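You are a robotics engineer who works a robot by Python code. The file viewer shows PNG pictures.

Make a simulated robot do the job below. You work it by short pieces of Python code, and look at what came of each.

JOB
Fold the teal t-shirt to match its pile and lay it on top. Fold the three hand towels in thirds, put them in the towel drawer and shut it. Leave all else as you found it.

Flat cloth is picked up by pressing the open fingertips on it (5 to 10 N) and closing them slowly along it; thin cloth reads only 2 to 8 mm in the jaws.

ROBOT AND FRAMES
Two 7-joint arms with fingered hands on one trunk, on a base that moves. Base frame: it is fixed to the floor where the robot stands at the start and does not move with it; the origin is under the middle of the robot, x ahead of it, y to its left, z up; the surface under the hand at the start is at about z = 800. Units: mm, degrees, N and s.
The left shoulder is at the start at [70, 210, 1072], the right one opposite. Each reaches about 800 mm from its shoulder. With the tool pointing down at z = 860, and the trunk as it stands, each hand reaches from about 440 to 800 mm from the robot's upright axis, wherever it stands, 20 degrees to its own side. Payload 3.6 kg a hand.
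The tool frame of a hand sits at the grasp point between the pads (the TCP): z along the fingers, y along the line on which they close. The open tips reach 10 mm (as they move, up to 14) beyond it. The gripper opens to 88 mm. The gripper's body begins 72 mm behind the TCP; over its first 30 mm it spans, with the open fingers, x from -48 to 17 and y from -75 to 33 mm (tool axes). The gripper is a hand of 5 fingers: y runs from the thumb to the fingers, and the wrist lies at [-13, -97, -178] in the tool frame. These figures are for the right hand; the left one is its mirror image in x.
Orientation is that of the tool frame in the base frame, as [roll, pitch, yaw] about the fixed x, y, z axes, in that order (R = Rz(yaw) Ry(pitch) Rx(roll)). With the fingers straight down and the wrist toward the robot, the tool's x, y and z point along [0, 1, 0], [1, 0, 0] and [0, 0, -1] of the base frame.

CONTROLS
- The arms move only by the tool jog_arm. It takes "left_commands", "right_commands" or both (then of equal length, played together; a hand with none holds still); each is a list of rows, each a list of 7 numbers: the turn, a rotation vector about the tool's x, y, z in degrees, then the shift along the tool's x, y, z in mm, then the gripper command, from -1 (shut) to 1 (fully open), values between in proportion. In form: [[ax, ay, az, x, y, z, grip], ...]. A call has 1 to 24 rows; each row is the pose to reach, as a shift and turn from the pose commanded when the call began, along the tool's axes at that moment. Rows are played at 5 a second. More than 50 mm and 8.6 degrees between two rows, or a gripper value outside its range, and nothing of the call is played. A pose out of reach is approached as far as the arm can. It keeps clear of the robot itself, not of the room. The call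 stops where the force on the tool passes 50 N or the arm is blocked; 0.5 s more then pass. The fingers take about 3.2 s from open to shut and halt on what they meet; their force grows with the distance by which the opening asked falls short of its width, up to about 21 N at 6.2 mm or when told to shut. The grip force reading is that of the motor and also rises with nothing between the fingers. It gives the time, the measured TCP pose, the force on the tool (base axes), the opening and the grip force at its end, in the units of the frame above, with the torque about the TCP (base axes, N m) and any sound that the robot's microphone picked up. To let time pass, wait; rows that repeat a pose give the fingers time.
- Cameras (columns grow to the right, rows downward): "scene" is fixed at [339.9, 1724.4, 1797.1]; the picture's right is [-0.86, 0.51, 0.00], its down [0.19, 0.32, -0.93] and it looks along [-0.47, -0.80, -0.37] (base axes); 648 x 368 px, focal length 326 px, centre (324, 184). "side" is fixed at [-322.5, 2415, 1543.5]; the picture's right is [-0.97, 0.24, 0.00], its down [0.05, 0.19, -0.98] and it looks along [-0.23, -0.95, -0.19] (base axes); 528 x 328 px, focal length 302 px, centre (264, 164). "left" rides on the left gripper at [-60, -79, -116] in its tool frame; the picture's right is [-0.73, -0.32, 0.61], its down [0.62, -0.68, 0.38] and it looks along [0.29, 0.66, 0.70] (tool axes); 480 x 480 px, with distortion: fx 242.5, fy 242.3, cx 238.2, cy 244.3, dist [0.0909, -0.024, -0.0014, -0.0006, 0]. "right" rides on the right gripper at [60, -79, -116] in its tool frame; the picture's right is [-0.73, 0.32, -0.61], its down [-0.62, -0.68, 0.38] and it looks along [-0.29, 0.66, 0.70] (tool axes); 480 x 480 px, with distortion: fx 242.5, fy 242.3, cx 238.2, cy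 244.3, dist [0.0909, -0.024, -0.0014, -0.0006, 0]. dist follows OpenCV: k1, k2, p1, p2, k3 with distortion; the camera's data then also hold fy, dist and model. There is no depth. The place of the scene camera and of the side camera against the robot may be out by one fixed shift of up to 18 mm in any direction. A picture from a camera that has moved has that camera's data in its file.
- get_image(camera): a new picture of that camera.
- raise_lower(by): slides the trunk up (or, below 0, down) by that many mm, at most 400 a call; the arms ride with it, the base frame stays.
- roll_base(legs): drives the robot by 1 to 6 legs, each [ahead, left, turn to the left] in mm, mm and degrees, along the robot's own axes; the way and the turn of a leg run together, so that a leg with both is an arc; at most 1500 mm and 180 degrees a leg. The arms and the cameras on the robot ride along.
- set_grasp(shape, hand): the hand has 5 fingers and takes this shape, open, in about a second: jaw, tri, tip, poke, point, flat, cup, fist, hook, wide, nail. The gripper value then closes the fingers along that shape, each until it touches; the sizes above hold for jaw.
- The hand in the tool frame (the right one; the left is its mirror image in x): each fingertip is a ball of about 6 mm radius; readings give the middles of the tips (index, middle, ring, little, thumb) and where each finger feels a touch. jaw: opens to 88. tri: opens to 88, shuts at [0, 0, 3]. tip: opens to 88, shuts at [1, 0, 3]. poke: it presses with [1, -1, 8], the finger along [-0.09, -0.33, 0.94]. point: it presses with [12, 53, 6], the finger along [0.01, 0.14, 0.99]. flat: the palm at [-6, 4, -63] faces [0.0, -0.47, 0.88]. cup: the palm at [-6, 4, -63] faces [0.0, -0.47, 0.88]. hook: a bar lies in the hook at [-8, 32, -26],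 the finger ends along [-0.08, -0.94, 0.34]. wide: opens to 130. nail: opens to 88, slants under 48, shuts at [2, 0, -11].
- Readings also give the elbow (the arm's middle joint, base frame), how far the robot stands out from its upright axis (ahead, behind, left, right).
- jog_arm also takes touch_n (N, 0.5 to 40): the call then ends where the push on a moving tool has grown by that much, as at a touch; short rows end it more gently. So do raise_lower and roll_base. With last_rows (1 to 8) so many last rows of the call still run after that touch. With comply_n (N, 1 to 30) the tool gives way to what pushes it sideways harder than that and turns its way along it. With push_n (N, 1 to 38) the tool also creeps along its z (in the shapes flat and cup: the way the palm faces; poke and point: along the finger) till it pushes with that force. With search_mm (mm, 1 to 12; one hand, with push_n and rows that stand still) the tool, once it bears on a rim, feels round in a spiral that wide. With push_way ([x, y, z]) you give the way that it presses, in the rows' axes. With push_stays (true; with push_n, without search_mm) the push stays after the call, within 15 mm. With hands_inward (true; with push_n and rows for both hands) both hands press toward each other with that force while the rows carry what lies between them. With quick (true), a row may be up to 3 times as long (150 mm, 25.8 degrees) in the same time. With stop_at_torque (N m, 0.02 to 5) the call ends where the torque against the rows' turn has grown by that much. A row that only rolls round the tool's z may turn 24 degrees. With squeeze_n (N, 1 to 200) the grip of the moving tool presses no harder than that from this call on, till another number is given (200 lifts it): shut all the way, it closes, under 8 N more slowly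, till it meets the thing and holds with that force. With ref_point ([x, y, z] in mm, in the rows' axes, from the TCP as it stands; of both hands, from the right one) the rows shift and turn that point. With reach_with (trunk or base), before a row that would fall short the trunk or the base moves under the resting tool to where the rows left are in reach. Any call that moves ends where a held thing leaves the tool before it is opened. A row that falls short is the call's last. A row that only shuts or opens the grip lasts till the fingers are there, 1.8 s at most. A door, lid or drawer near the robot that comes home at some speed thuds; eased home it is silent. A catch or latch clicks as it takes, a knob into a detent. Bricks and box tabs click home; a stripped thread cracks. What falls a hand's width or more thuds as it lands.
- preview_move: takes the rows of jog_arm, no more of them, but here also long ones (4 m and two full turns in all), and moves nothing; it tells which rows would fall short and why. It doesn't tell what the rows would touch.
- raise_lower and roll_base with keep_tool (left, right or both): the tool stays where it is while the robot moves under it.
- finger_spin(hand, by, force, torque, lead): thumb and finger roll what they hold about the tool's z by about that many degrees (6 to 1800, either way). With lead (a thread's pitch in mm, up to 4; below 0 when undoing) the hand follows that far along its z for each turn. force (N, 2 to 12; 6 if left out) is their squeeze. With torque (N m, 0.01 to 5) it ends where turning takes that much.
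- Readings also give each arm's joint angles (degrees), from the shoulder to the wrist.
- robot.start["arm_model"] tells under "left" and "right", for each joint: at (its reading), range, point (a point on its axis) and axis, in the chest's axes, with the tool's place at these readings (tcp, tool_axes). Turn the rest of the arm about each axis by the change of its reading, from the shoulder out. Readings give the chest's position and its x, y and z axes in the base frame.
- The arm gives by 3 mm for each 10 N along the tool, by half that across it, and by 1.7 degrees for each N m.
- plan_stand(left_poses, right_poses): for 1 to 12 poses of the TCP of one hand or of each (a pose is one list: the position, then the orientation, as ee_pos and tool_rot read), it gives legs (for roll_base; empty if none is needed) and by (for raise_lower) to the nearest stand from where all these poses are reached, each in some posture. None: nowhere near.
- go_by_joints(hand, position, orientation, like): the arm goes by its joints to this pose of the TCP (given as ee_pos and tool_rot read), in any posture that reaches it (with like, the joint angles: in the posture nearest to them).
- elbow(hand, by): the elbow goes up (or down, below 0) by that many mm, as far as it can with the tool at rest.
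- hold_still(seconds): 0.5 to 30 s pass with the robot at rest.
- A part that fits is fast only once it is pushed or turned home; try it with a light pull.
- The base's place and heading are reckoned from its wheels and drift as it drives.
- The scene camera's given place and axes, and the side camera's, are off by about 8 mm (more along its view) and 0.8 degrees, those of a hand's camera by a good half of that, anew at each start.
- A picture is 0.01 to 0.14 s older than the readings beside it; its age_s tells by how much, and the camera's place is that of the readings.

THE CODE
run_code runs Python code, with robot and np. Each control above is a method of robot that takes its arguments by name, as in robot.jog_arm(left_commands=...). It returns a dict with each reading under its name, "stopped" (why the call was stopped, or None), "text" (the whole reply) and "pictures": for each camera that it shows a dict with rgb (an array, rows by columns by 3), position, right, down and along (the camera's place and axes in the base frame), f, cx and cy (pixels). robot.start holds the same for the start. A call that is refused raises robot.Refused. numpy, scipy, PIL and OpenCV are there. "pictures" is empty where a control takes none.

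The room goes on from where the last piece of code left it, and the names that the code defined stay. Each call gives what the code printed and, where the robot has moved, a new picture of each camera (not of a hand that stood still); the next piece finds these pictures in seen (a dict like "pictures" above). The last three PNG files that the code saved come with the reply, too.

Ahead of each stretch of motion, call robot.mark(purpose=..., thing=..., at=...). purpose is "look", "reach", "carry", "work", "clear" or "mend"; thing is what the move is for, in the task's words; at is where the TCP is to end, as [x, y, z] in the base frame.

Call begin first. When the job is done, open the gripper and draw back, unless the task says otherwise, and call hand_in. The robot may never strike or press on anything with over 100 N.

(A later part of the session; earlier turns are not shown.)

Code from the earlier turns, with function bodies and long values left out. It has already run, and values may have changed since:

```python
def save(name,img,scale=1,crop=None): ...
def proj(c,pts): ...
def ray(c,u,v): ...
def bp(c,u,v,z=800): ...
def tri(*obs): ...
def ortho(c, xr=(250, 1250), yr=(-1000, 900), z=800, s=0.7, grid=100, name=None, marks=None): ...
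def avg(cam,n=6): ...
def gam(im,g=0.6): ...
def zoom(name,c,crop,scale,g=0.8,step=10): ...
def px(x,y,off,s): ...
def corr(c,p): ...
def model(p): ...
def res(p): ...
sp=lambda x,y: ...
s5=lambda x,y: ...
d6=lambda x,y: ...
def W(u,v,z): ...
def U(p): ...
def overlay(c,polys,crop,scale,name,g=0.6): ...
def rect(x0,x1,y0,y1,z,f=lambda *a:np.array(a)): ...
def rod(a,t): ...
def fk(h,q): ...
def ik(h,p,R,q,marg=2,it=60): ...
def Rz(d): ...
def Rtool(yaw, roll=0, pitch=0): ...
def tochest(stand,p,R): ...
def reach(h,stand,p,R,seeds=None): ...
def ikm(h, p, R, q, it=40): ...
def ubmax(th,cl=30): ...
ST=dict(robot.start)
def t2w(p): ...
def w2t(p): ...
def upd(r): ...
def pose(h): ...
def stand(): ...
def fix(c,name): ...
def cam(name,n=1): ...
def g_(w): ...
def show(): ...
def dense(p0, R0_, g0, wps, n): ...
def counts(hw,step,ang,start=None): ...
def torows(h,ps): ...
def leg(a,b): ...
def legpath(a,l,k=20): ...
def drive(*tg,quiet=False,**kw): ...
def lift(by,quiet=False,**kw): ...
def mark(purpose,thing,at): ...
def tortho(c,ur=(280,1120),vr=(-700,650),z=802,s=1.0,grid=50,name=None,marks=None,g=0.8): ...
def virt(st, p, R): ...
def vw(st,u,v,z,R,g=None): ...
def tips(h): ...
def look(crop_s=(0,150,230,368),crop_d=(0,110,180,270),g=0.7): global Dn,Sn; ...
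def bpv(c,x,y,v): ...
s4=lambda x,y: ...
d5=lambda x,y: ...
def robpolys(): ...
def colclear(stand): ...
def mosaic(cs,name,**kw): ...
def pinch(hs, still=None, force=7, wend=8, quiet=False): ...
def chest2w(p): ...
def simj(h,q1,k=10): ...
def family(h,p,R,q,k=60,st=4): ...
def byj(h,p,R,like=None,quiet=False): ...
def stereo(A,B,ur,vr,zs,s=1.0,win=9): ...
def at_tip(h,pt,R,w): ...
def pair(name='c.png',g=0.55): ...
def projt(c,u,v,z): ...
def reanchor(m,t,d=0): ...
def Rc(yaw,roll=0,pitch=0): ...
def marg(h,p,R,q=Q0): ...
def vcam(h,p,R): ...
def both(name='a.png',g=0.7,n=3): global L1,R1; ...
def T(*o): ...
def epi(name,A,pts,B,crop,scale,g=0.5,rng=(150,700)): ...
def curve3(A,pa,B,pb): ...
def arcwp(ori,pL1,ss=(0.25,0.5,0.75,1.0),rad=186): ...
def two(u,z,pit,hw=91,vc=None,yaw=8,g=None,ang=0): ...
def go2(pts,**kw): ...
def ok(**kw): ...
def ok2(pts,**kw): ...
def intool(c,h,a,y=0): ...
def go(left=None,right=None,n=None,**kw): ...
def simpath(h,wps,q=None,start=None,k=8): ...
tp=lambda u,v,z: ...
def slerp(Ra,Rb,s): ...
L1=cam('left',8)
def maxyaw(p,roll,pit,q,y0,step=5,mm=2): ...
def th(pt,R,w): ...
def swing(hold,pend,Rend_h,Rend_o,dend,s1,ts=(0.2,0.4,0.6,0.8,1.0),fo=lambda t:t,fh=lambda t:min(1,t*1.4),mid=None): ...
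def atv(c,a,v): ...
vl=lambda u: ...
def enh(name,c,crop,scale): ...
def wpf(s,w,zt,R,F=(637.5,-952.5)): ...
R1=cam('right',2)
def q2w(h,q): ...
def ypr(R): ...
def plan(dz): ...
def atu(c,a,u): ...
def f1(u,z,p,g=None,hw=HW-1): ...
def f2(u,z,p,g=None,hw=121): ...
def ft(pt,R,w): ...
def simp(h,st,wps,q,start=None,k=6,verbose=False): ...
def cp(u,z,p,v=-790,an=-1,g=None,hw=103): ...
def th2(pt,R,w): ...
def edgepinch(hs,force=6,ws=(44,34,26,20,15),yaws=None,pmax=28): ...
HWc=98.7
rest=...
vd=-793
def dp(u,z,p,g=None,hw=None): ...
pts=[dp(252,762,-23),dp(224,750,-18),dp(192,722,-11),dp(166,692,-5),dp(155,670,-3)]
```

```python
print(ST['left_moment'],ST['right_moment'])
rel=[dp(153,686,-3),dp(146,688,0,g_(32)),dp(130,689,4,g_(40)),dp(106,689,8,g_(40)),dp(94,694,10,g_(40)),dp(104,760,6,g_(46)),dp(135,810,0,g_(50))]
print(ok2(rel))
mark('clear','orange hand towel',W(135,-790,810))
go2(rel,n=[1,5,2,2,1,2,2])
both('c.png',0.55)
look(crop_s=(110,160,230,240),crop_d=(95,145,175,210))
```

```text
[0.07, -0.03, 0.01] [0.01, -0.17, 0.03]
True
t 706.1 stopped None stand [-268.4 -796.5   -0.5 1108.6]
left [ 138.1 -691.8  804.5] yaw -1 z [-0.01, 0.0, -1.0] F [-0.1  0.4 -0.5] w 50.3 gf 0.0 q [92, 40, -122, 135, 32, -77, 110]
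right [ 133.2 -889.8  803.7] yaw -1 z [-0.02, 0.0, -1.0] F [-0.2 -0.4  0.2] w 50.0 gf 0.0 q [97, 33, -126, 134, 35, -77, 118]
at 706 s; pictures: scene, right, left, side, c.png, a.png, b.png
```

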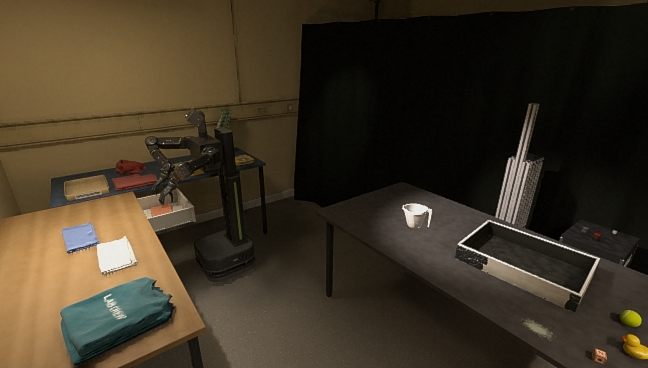

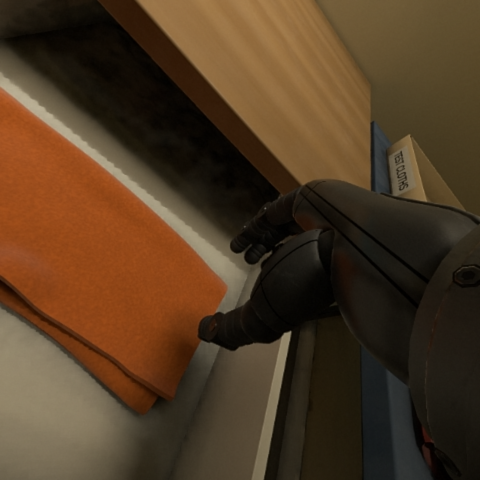

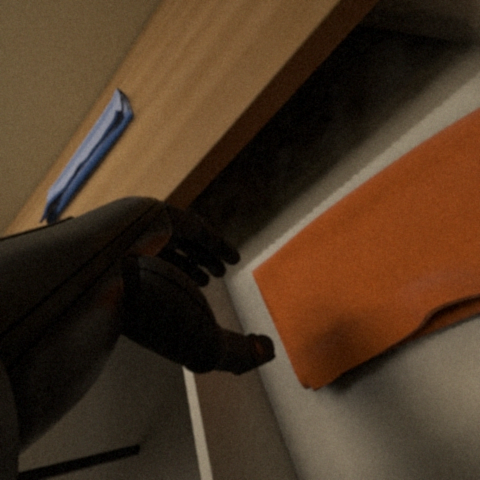

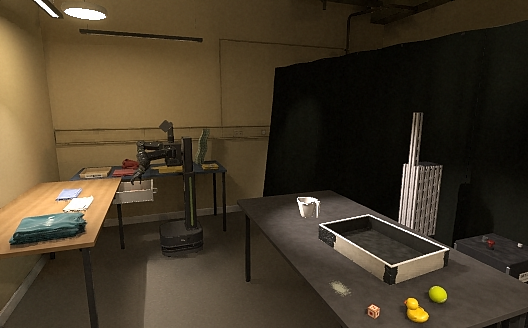

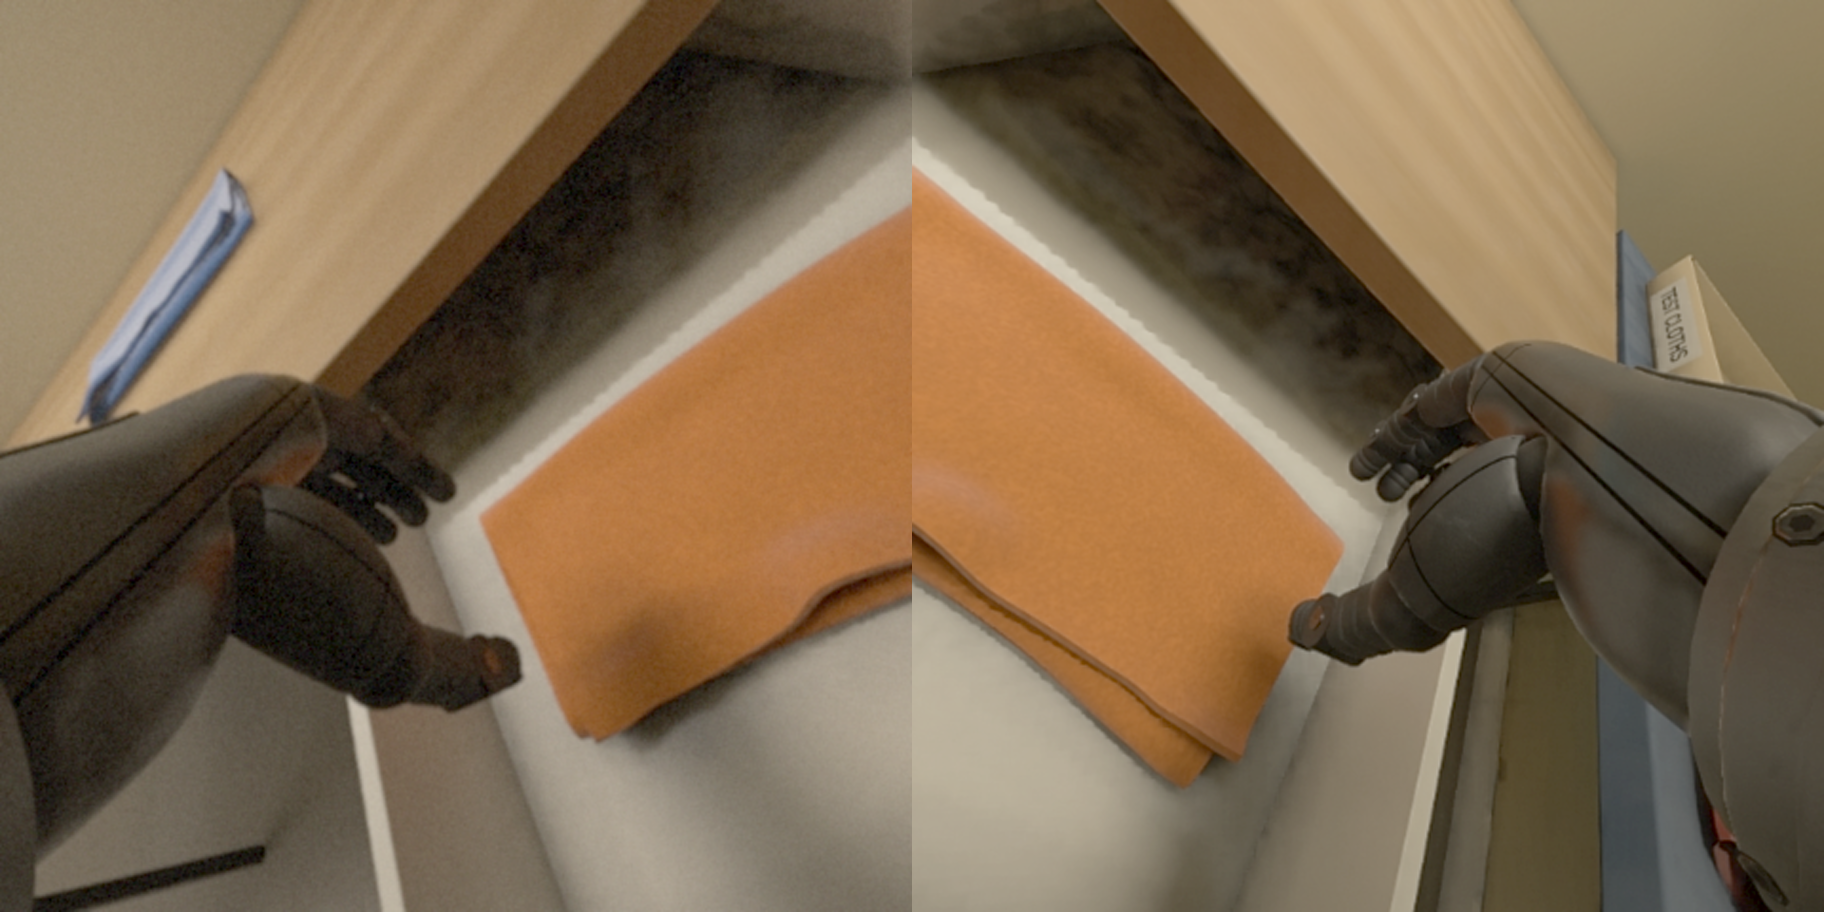

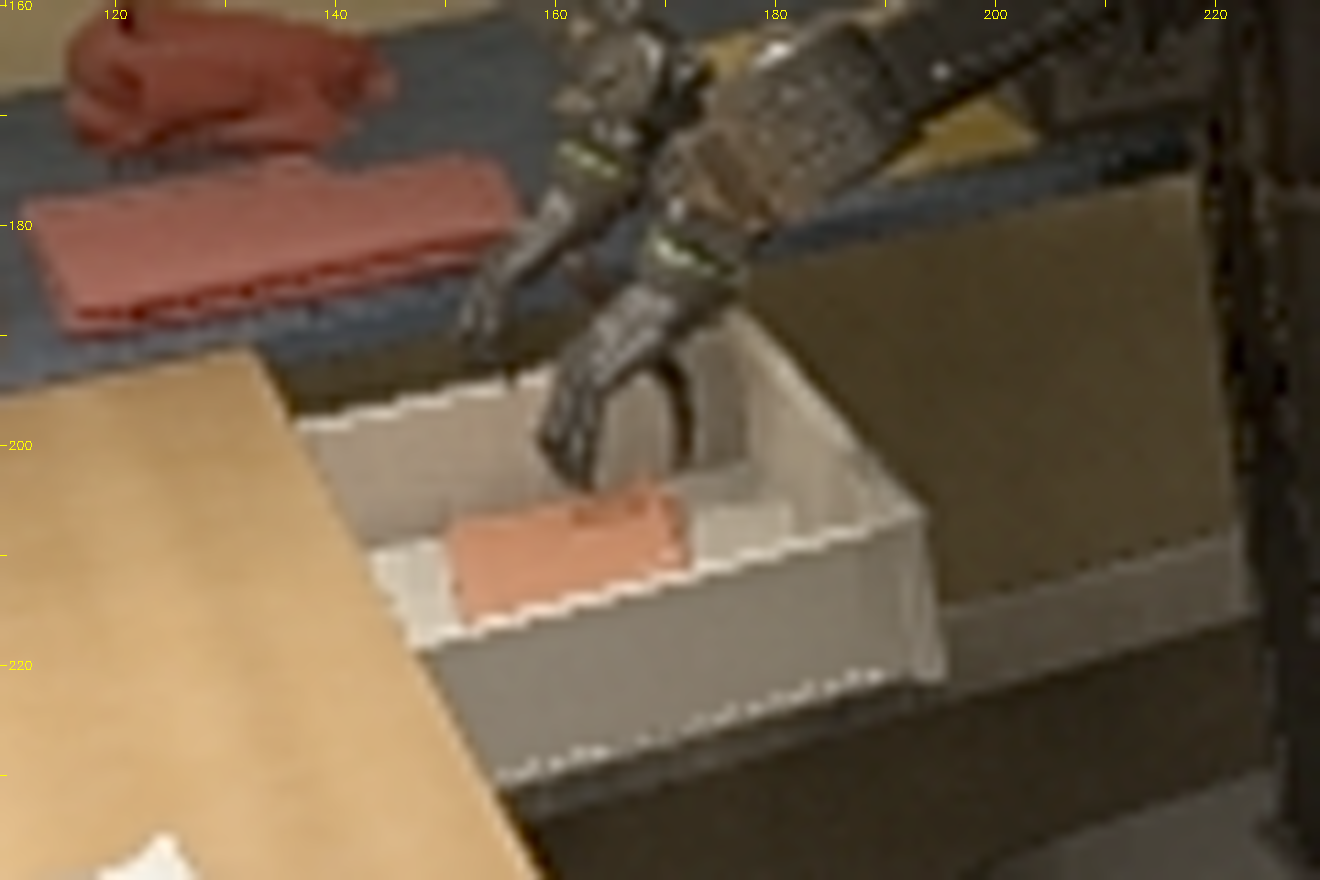

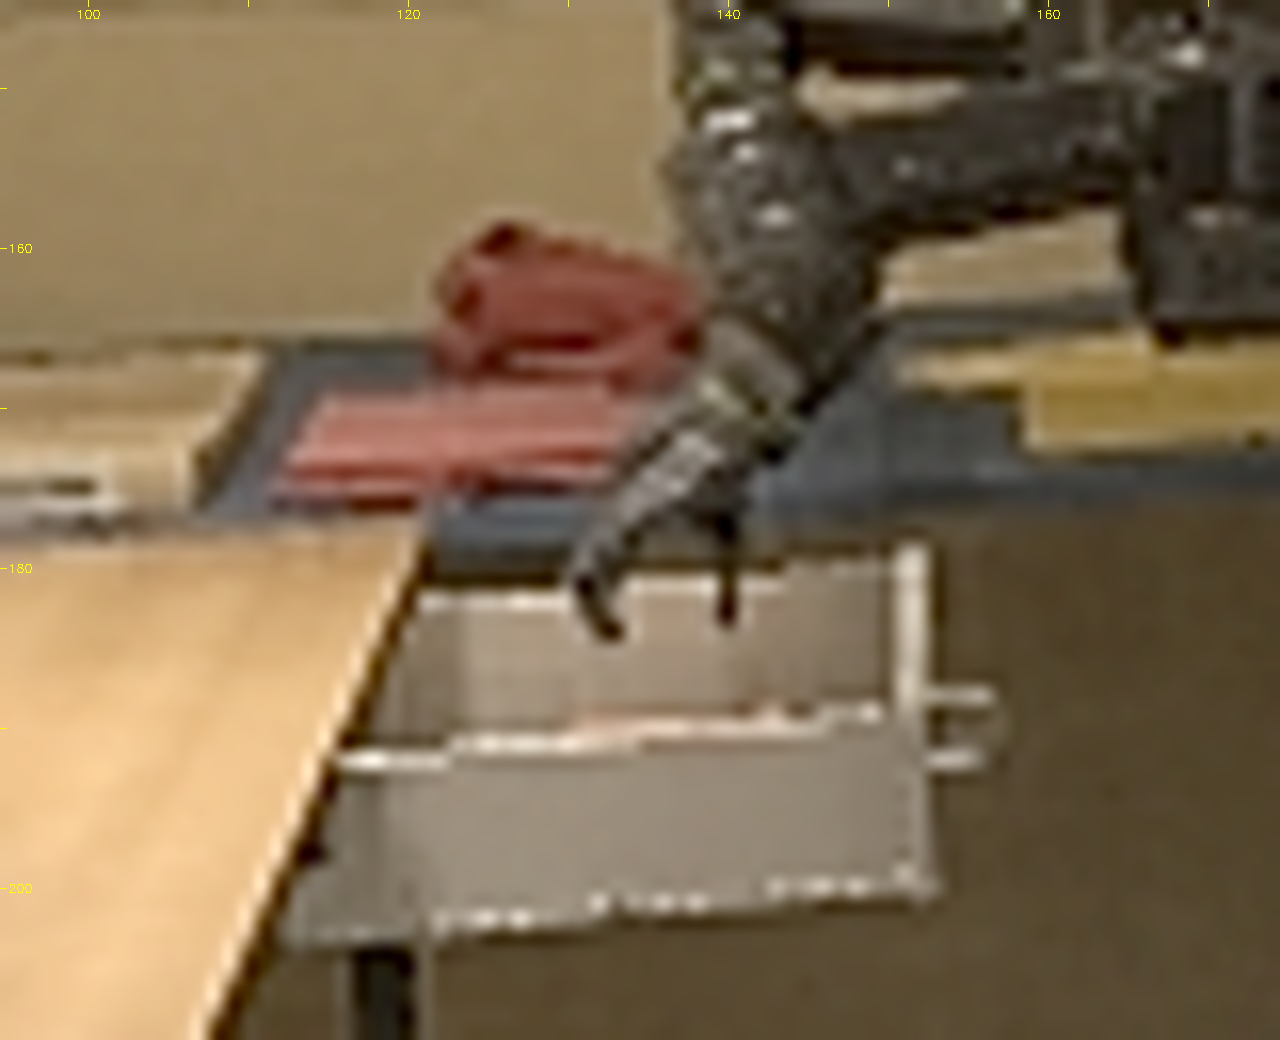

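```python
print('L',[U(bp(L1,*p,668)).round().tolist()[:2] for p in[(253,273),(479,109),(314,390),(479,316)]],'R',[U(bp(R1,*p,668)).round().tolist()[:2] for p in[(227,286),(0,88),(143,415),(173,399),(0,305)]])
print('blue near',U(bp(L1,57,220,803)),U(bp(L1,134,115,803)))
Sn=cam('scene',2)
print('blue scene',[U(bp(Sn,*p,810)).round().tolist()[:2] for p in[(98.5,242),(66.5,251.5),(90.5,222.5),(62,228.3)]])
mark('reach','blue hand towel',W(612,-487,815))
pts=[cp(215,870,-5,-793,-1,g_(54),100),cp(405,890,-10,-796,-0.5,g_(54),100)]
print(ok2(pts))
go2(pts,n=[3,5],quiet=True)
drive((-105,-490,0),quiet=True);show()
both('c.png',0.55)
```

```text
L [[241.0, -652.0], [221.0, -920.0], [98.0, -651.0], [88.0, -790.0]] R [[217.0, -954.0], [246.0, -656.0], [66.0, -927.0], [85.0, -947.0], [91.0, -791.0]]
blue near [ 559.7 -380.7  803. ] [ 579.5 -643.9  803. ]
blue scene [[589.0, -337.0], [734.0, -328.0], [609.0, -633.0], [751.0, -649.0]]
True
t 711.1 stopped None stand [-103.5 -485.6   -0.  1108.9]
left [ 567.9 -384.   890.8] yaw -0 z [0.18, -0.0, -0.98] F [0.3 1.1 0.5] w 54.7 gf 0.0 q [99, 27, -114, 84, 50, -51, 79]
right [ 567.2 -582.3  890.3] yaw 0 z [0.18, -0.0, -0.98] F [-0.1 -0.1 -0.6] w 55.2 gf 0.0 q [102, 23, -120, 83, 52, -49, 84]
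at 711 s; pictures: scene, right, left, side, c.png
```

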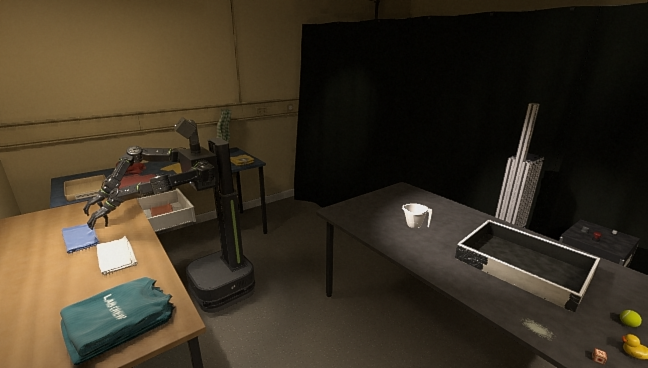

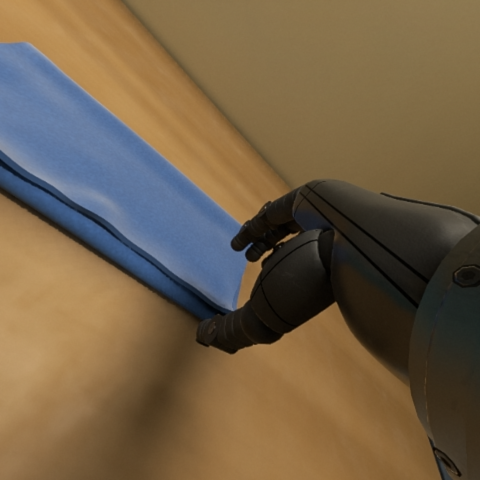

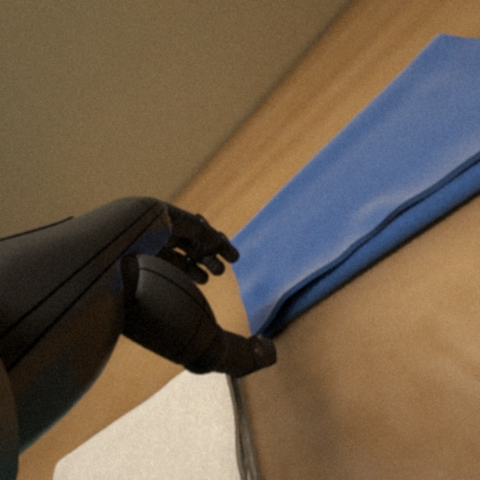

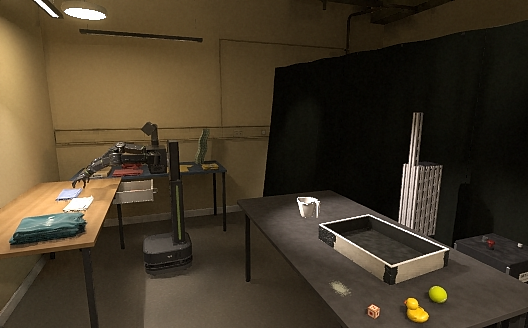

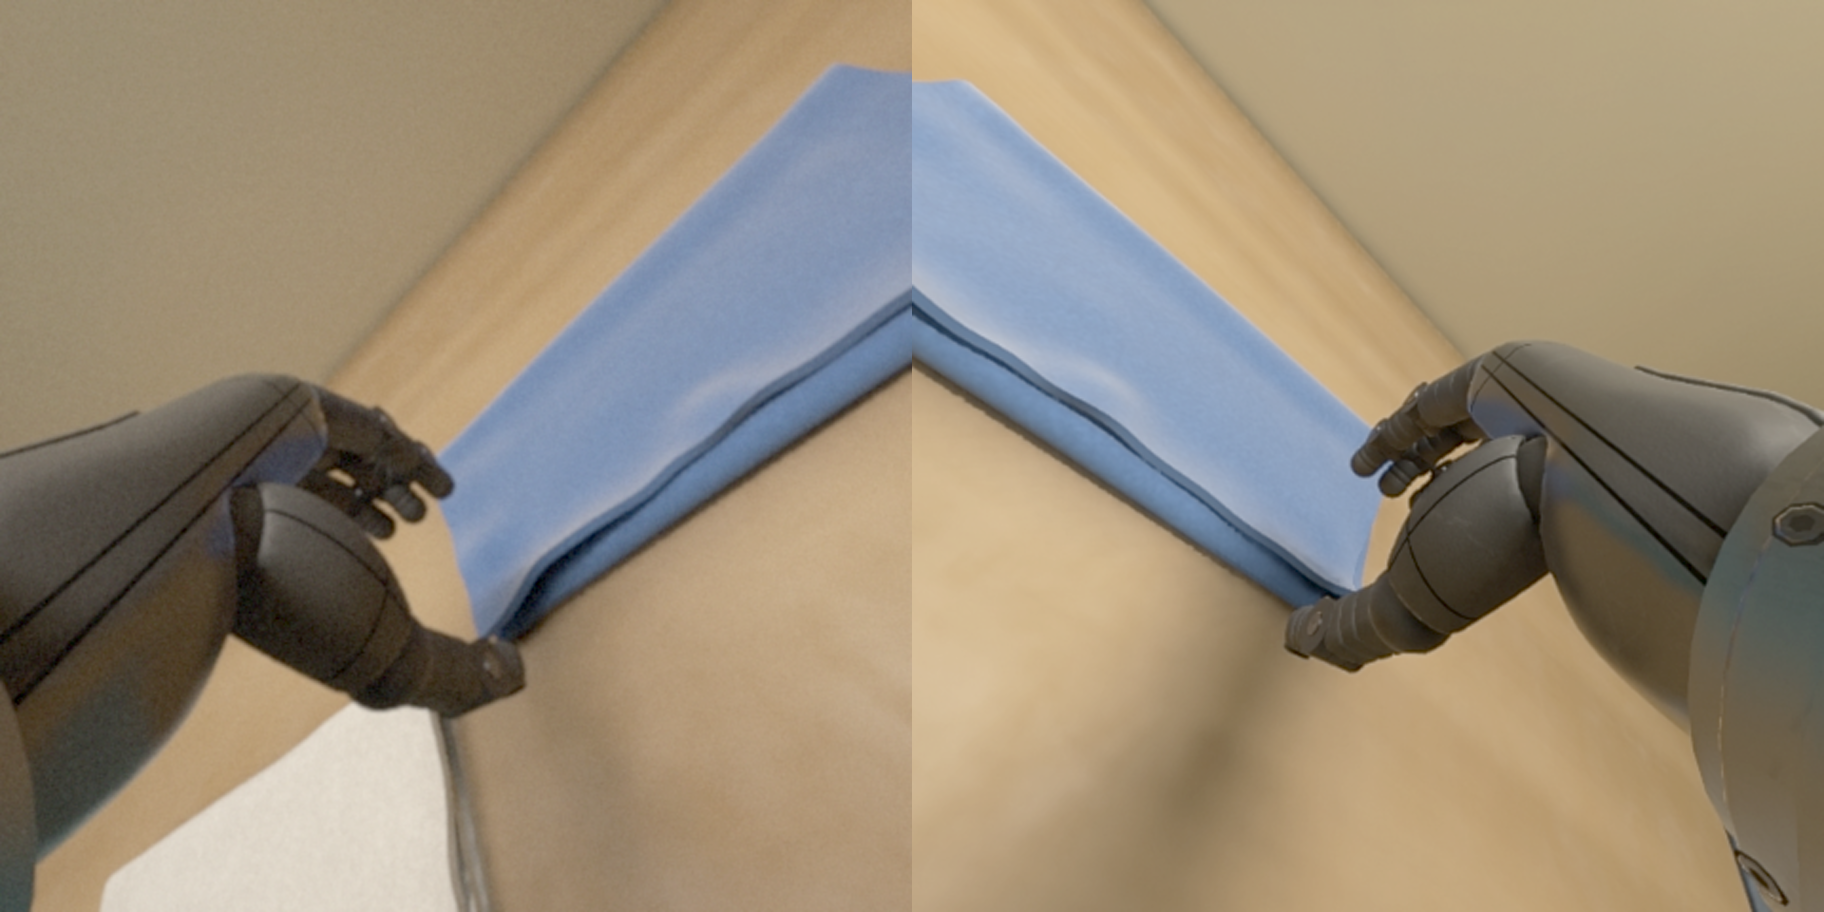

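```python
print('near L',[U(bp(L1,*p,804)).round(1).tolist()[:2] for p in[(277,333),(320,301),(380,259),(479,191)]])
print('flap L',[U(bp(L1,*p,818)).round(1).tolist()[:2] for p in[(262,333),(285,298),(330,268),(400,212),(479,155)]])
print('near R',[U(bp(R1,*p,804)).round(1).tolist()[:2] for p in[(0,190),(70,236),(140,282),(198,319)]])
print('flap R',[U(bp(R1,*p,818)).round(1).tolist()[:2] for p in[(0,156),(100,220),(160,268),(230,311)]])
print('far',[U(bp(L1,*p,816)).round().tolist()[:2] for p in[(232,240),(441,34)]],[U(bp(R1,*p,816)).round().tolist()[:2] for p in[(25,42),(243,224)]])
print('ends',[U(bp(L1,*p,812)).round().tolist()[:2] for p in[(233,265),(250,333)]],[U(bp(R1,*p,814)).round().tolist()[:2] for p in[(245,270),(237,308)]])
print('white',[U(bp(L1,*p,814)).round().tolist()[:2] for p in[(230,378),(243,479),(185,371),(55,463)]])
```

```text
near L [[586.3, -357.0], [587.9, -405.2], [588.9, -461.6], [590.4, -534.1]]
flap L [[585.8, -350.2], [600.5, -383.4], [598.3, -429.5], [602.8, -493.2], [603.3, -547.7]]
near R [[590.5, -439.2], [590.1, -487.4], [590.1, -547.8], [592.1, -609.5]]
flap R [[602.4, -426.7], [606.9, -494.2], [602.4, -552.7], [609.9, -631.9]]
far [[725.0, -351.0], [746.0, -644.0]] [[728.0, -338.0], [750.0, -615.0]]
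ends [[689.0, -339.0], [597.0, -335.0]] [[677.0, -639.0], [622.0, -642.0]]
white [[571.0, -303.0], [510.0, -299.0], [606.0, -246.0], [617.0, 7.0]]
at 711 s; pictures: none, as the robot has not moved
```

```python
Rg=Rtool(1,0,-10)
gl=th2((575.5,-388,812),Rg,54);gr_=th2((578.5,-587,812),Rg,54)
print(U(gl[0]),U(gr_[0]),ok2([(gl,gr_),cp(630,813,-25,-487,1,hw=99.5),cp(628,905,-22,-487,1,hw=99.5),cp(590,955,-18,-487,1,hw=99.5)]))
go(left=[(gl[0]+W(-3,0,25),Rg,g_(54)),gl],right=[(gr_[0]+W(-3,0,25),Rg,g_(54)),gr_],n=[2,3],quiet=True)
both('a.png',0.6)
mark('work','blue hand towel',W(628,-487,814))
edgepinch(['left','right'],force=6)
both('c.png',0.6)
Sn=cam('scene',2);zoom('b.png',Sn,(50,195,140,265),15,0.7)
```

```text
[ 607.5 -387.4  820.7] [ 610.5 -586.4  820.7] True
pressed {'left': ([609.2, -386.7, 815.9], 5.3, [False, False, False, False, True]), 'right': ([611.6, -585.8, 816.0], 3.9, [False, False, False, False, True])}
t 717.6 stopped None stand [-103.5 -485.7   -0.  1109.1]
left [ 628.9 -387.3  814.5] yaw 1 z [0.43, 0.0, -0.9] F [-0.1 -0.8  6.1] w 9.5 gf 20.7 q [82, 19, -111, 65, 17, -42, 97]
right [ 631.6 -584.6  813.9] yaw 1 z [0.43, 0.01, -0.9] F [-0.9  2.3  5.7] w 9.5 gf 20.8 q [84, 17, -116, 63, 19, -39, 100]
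at 718 s; pictures: scene, right, left, side, a.png, c.png, b.png
```

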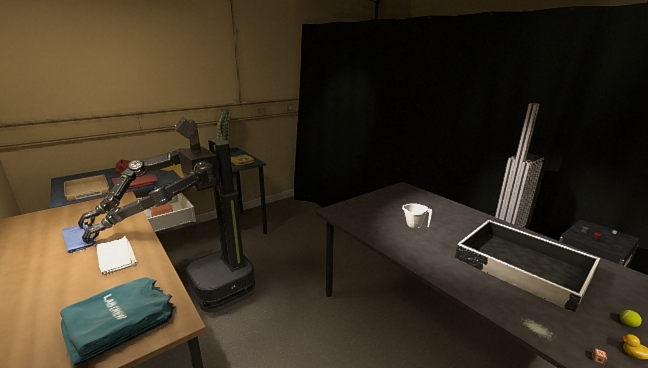

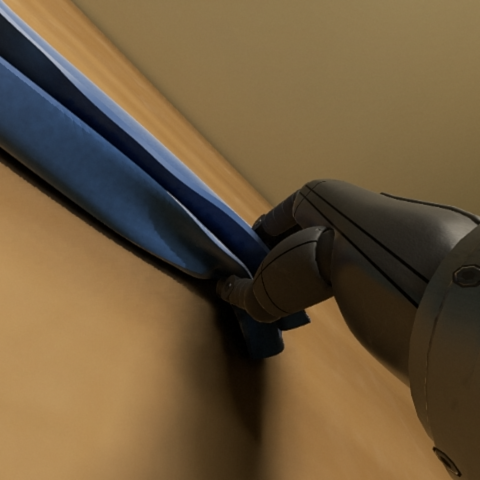

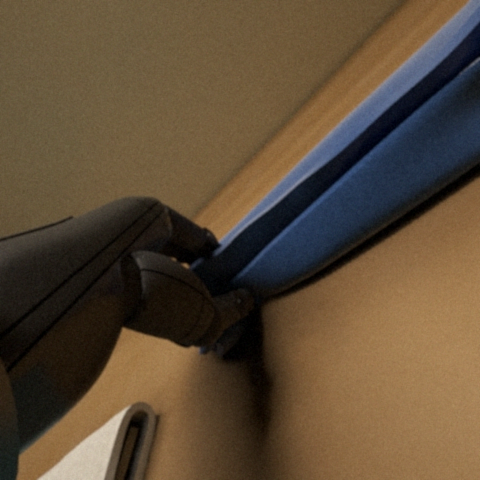

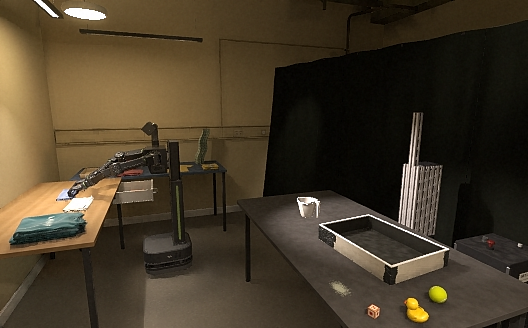

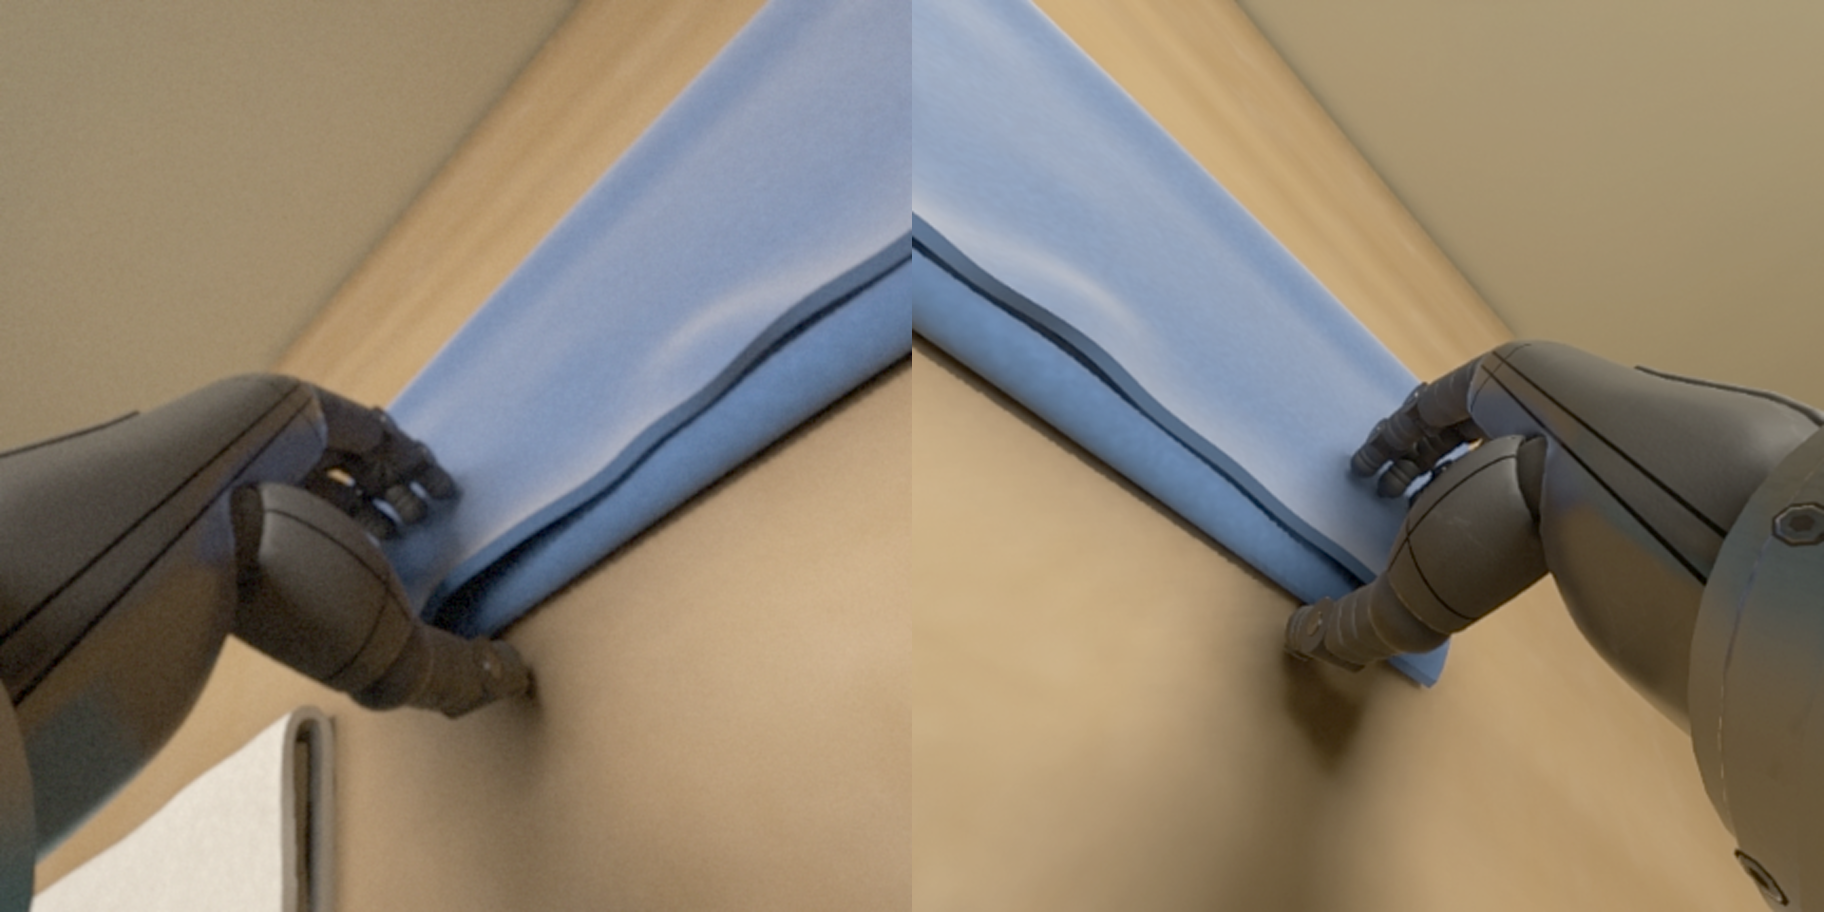

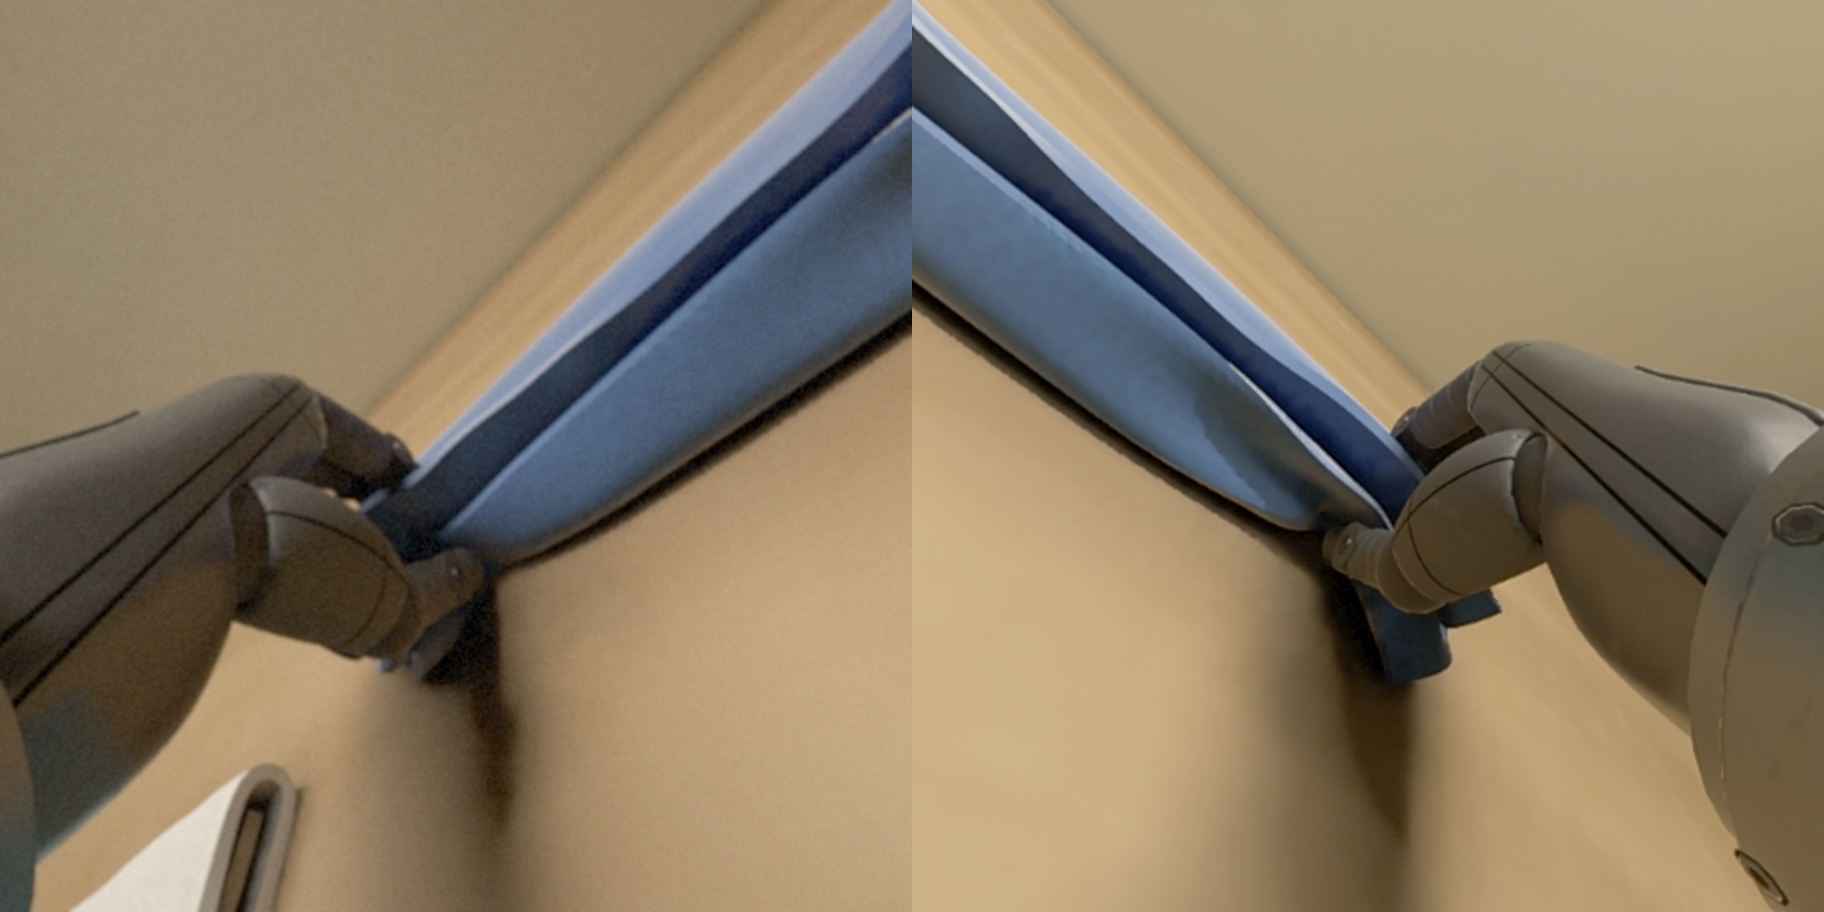

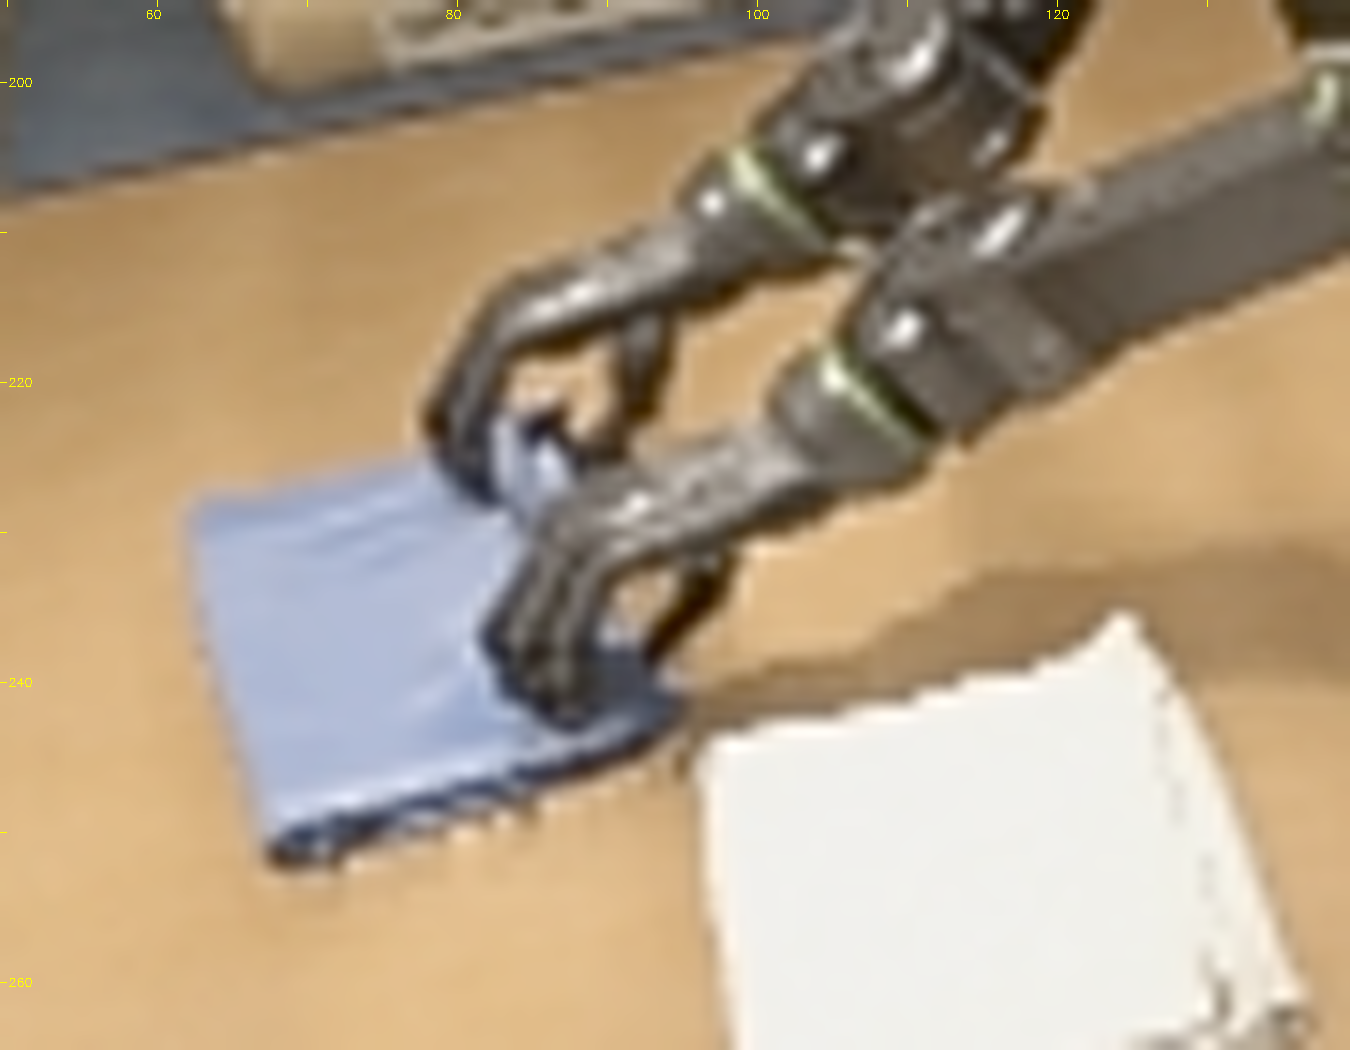

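```python
mark('carry','blue hand towel',W(135,-790,695))
HWc=98.9
pts=[cp(631,850,-24,-486,0.8,hw=HWc),cp(624,908,-21,-487,0.6,hw=HWc),cp(575,960,-18,-490,0,hw=HWc)]
go2(pts,n=[3,3,3])
both('c.png',0.6)
look(crop_s=(60,180,160,260),crop_d=(55,145,130,210))
```

```text
t 720.9 stopped None stand [-103.5 -485.7   -0.  1109. ]
left [ 575.6 -391.1  958.1] yaw 0 z [0.31, 0.01, -0.95] F [ 0.5 -0.8 -0.2] w 8.8 gf 20.9 q [102, 29, -108, 88, 45, -56, 81]
right [ 576.6 -590.   958.6] yaw -0 z [0.3, -0.0, -0.95] F [-0.2  1.4 -0.9] w 7.4 gf 20.8 q [106, 27, -116, 88, 48, -52, 84]
at 722 s; pictures: scene, right, left, side, c.png, a.png, b.png
```

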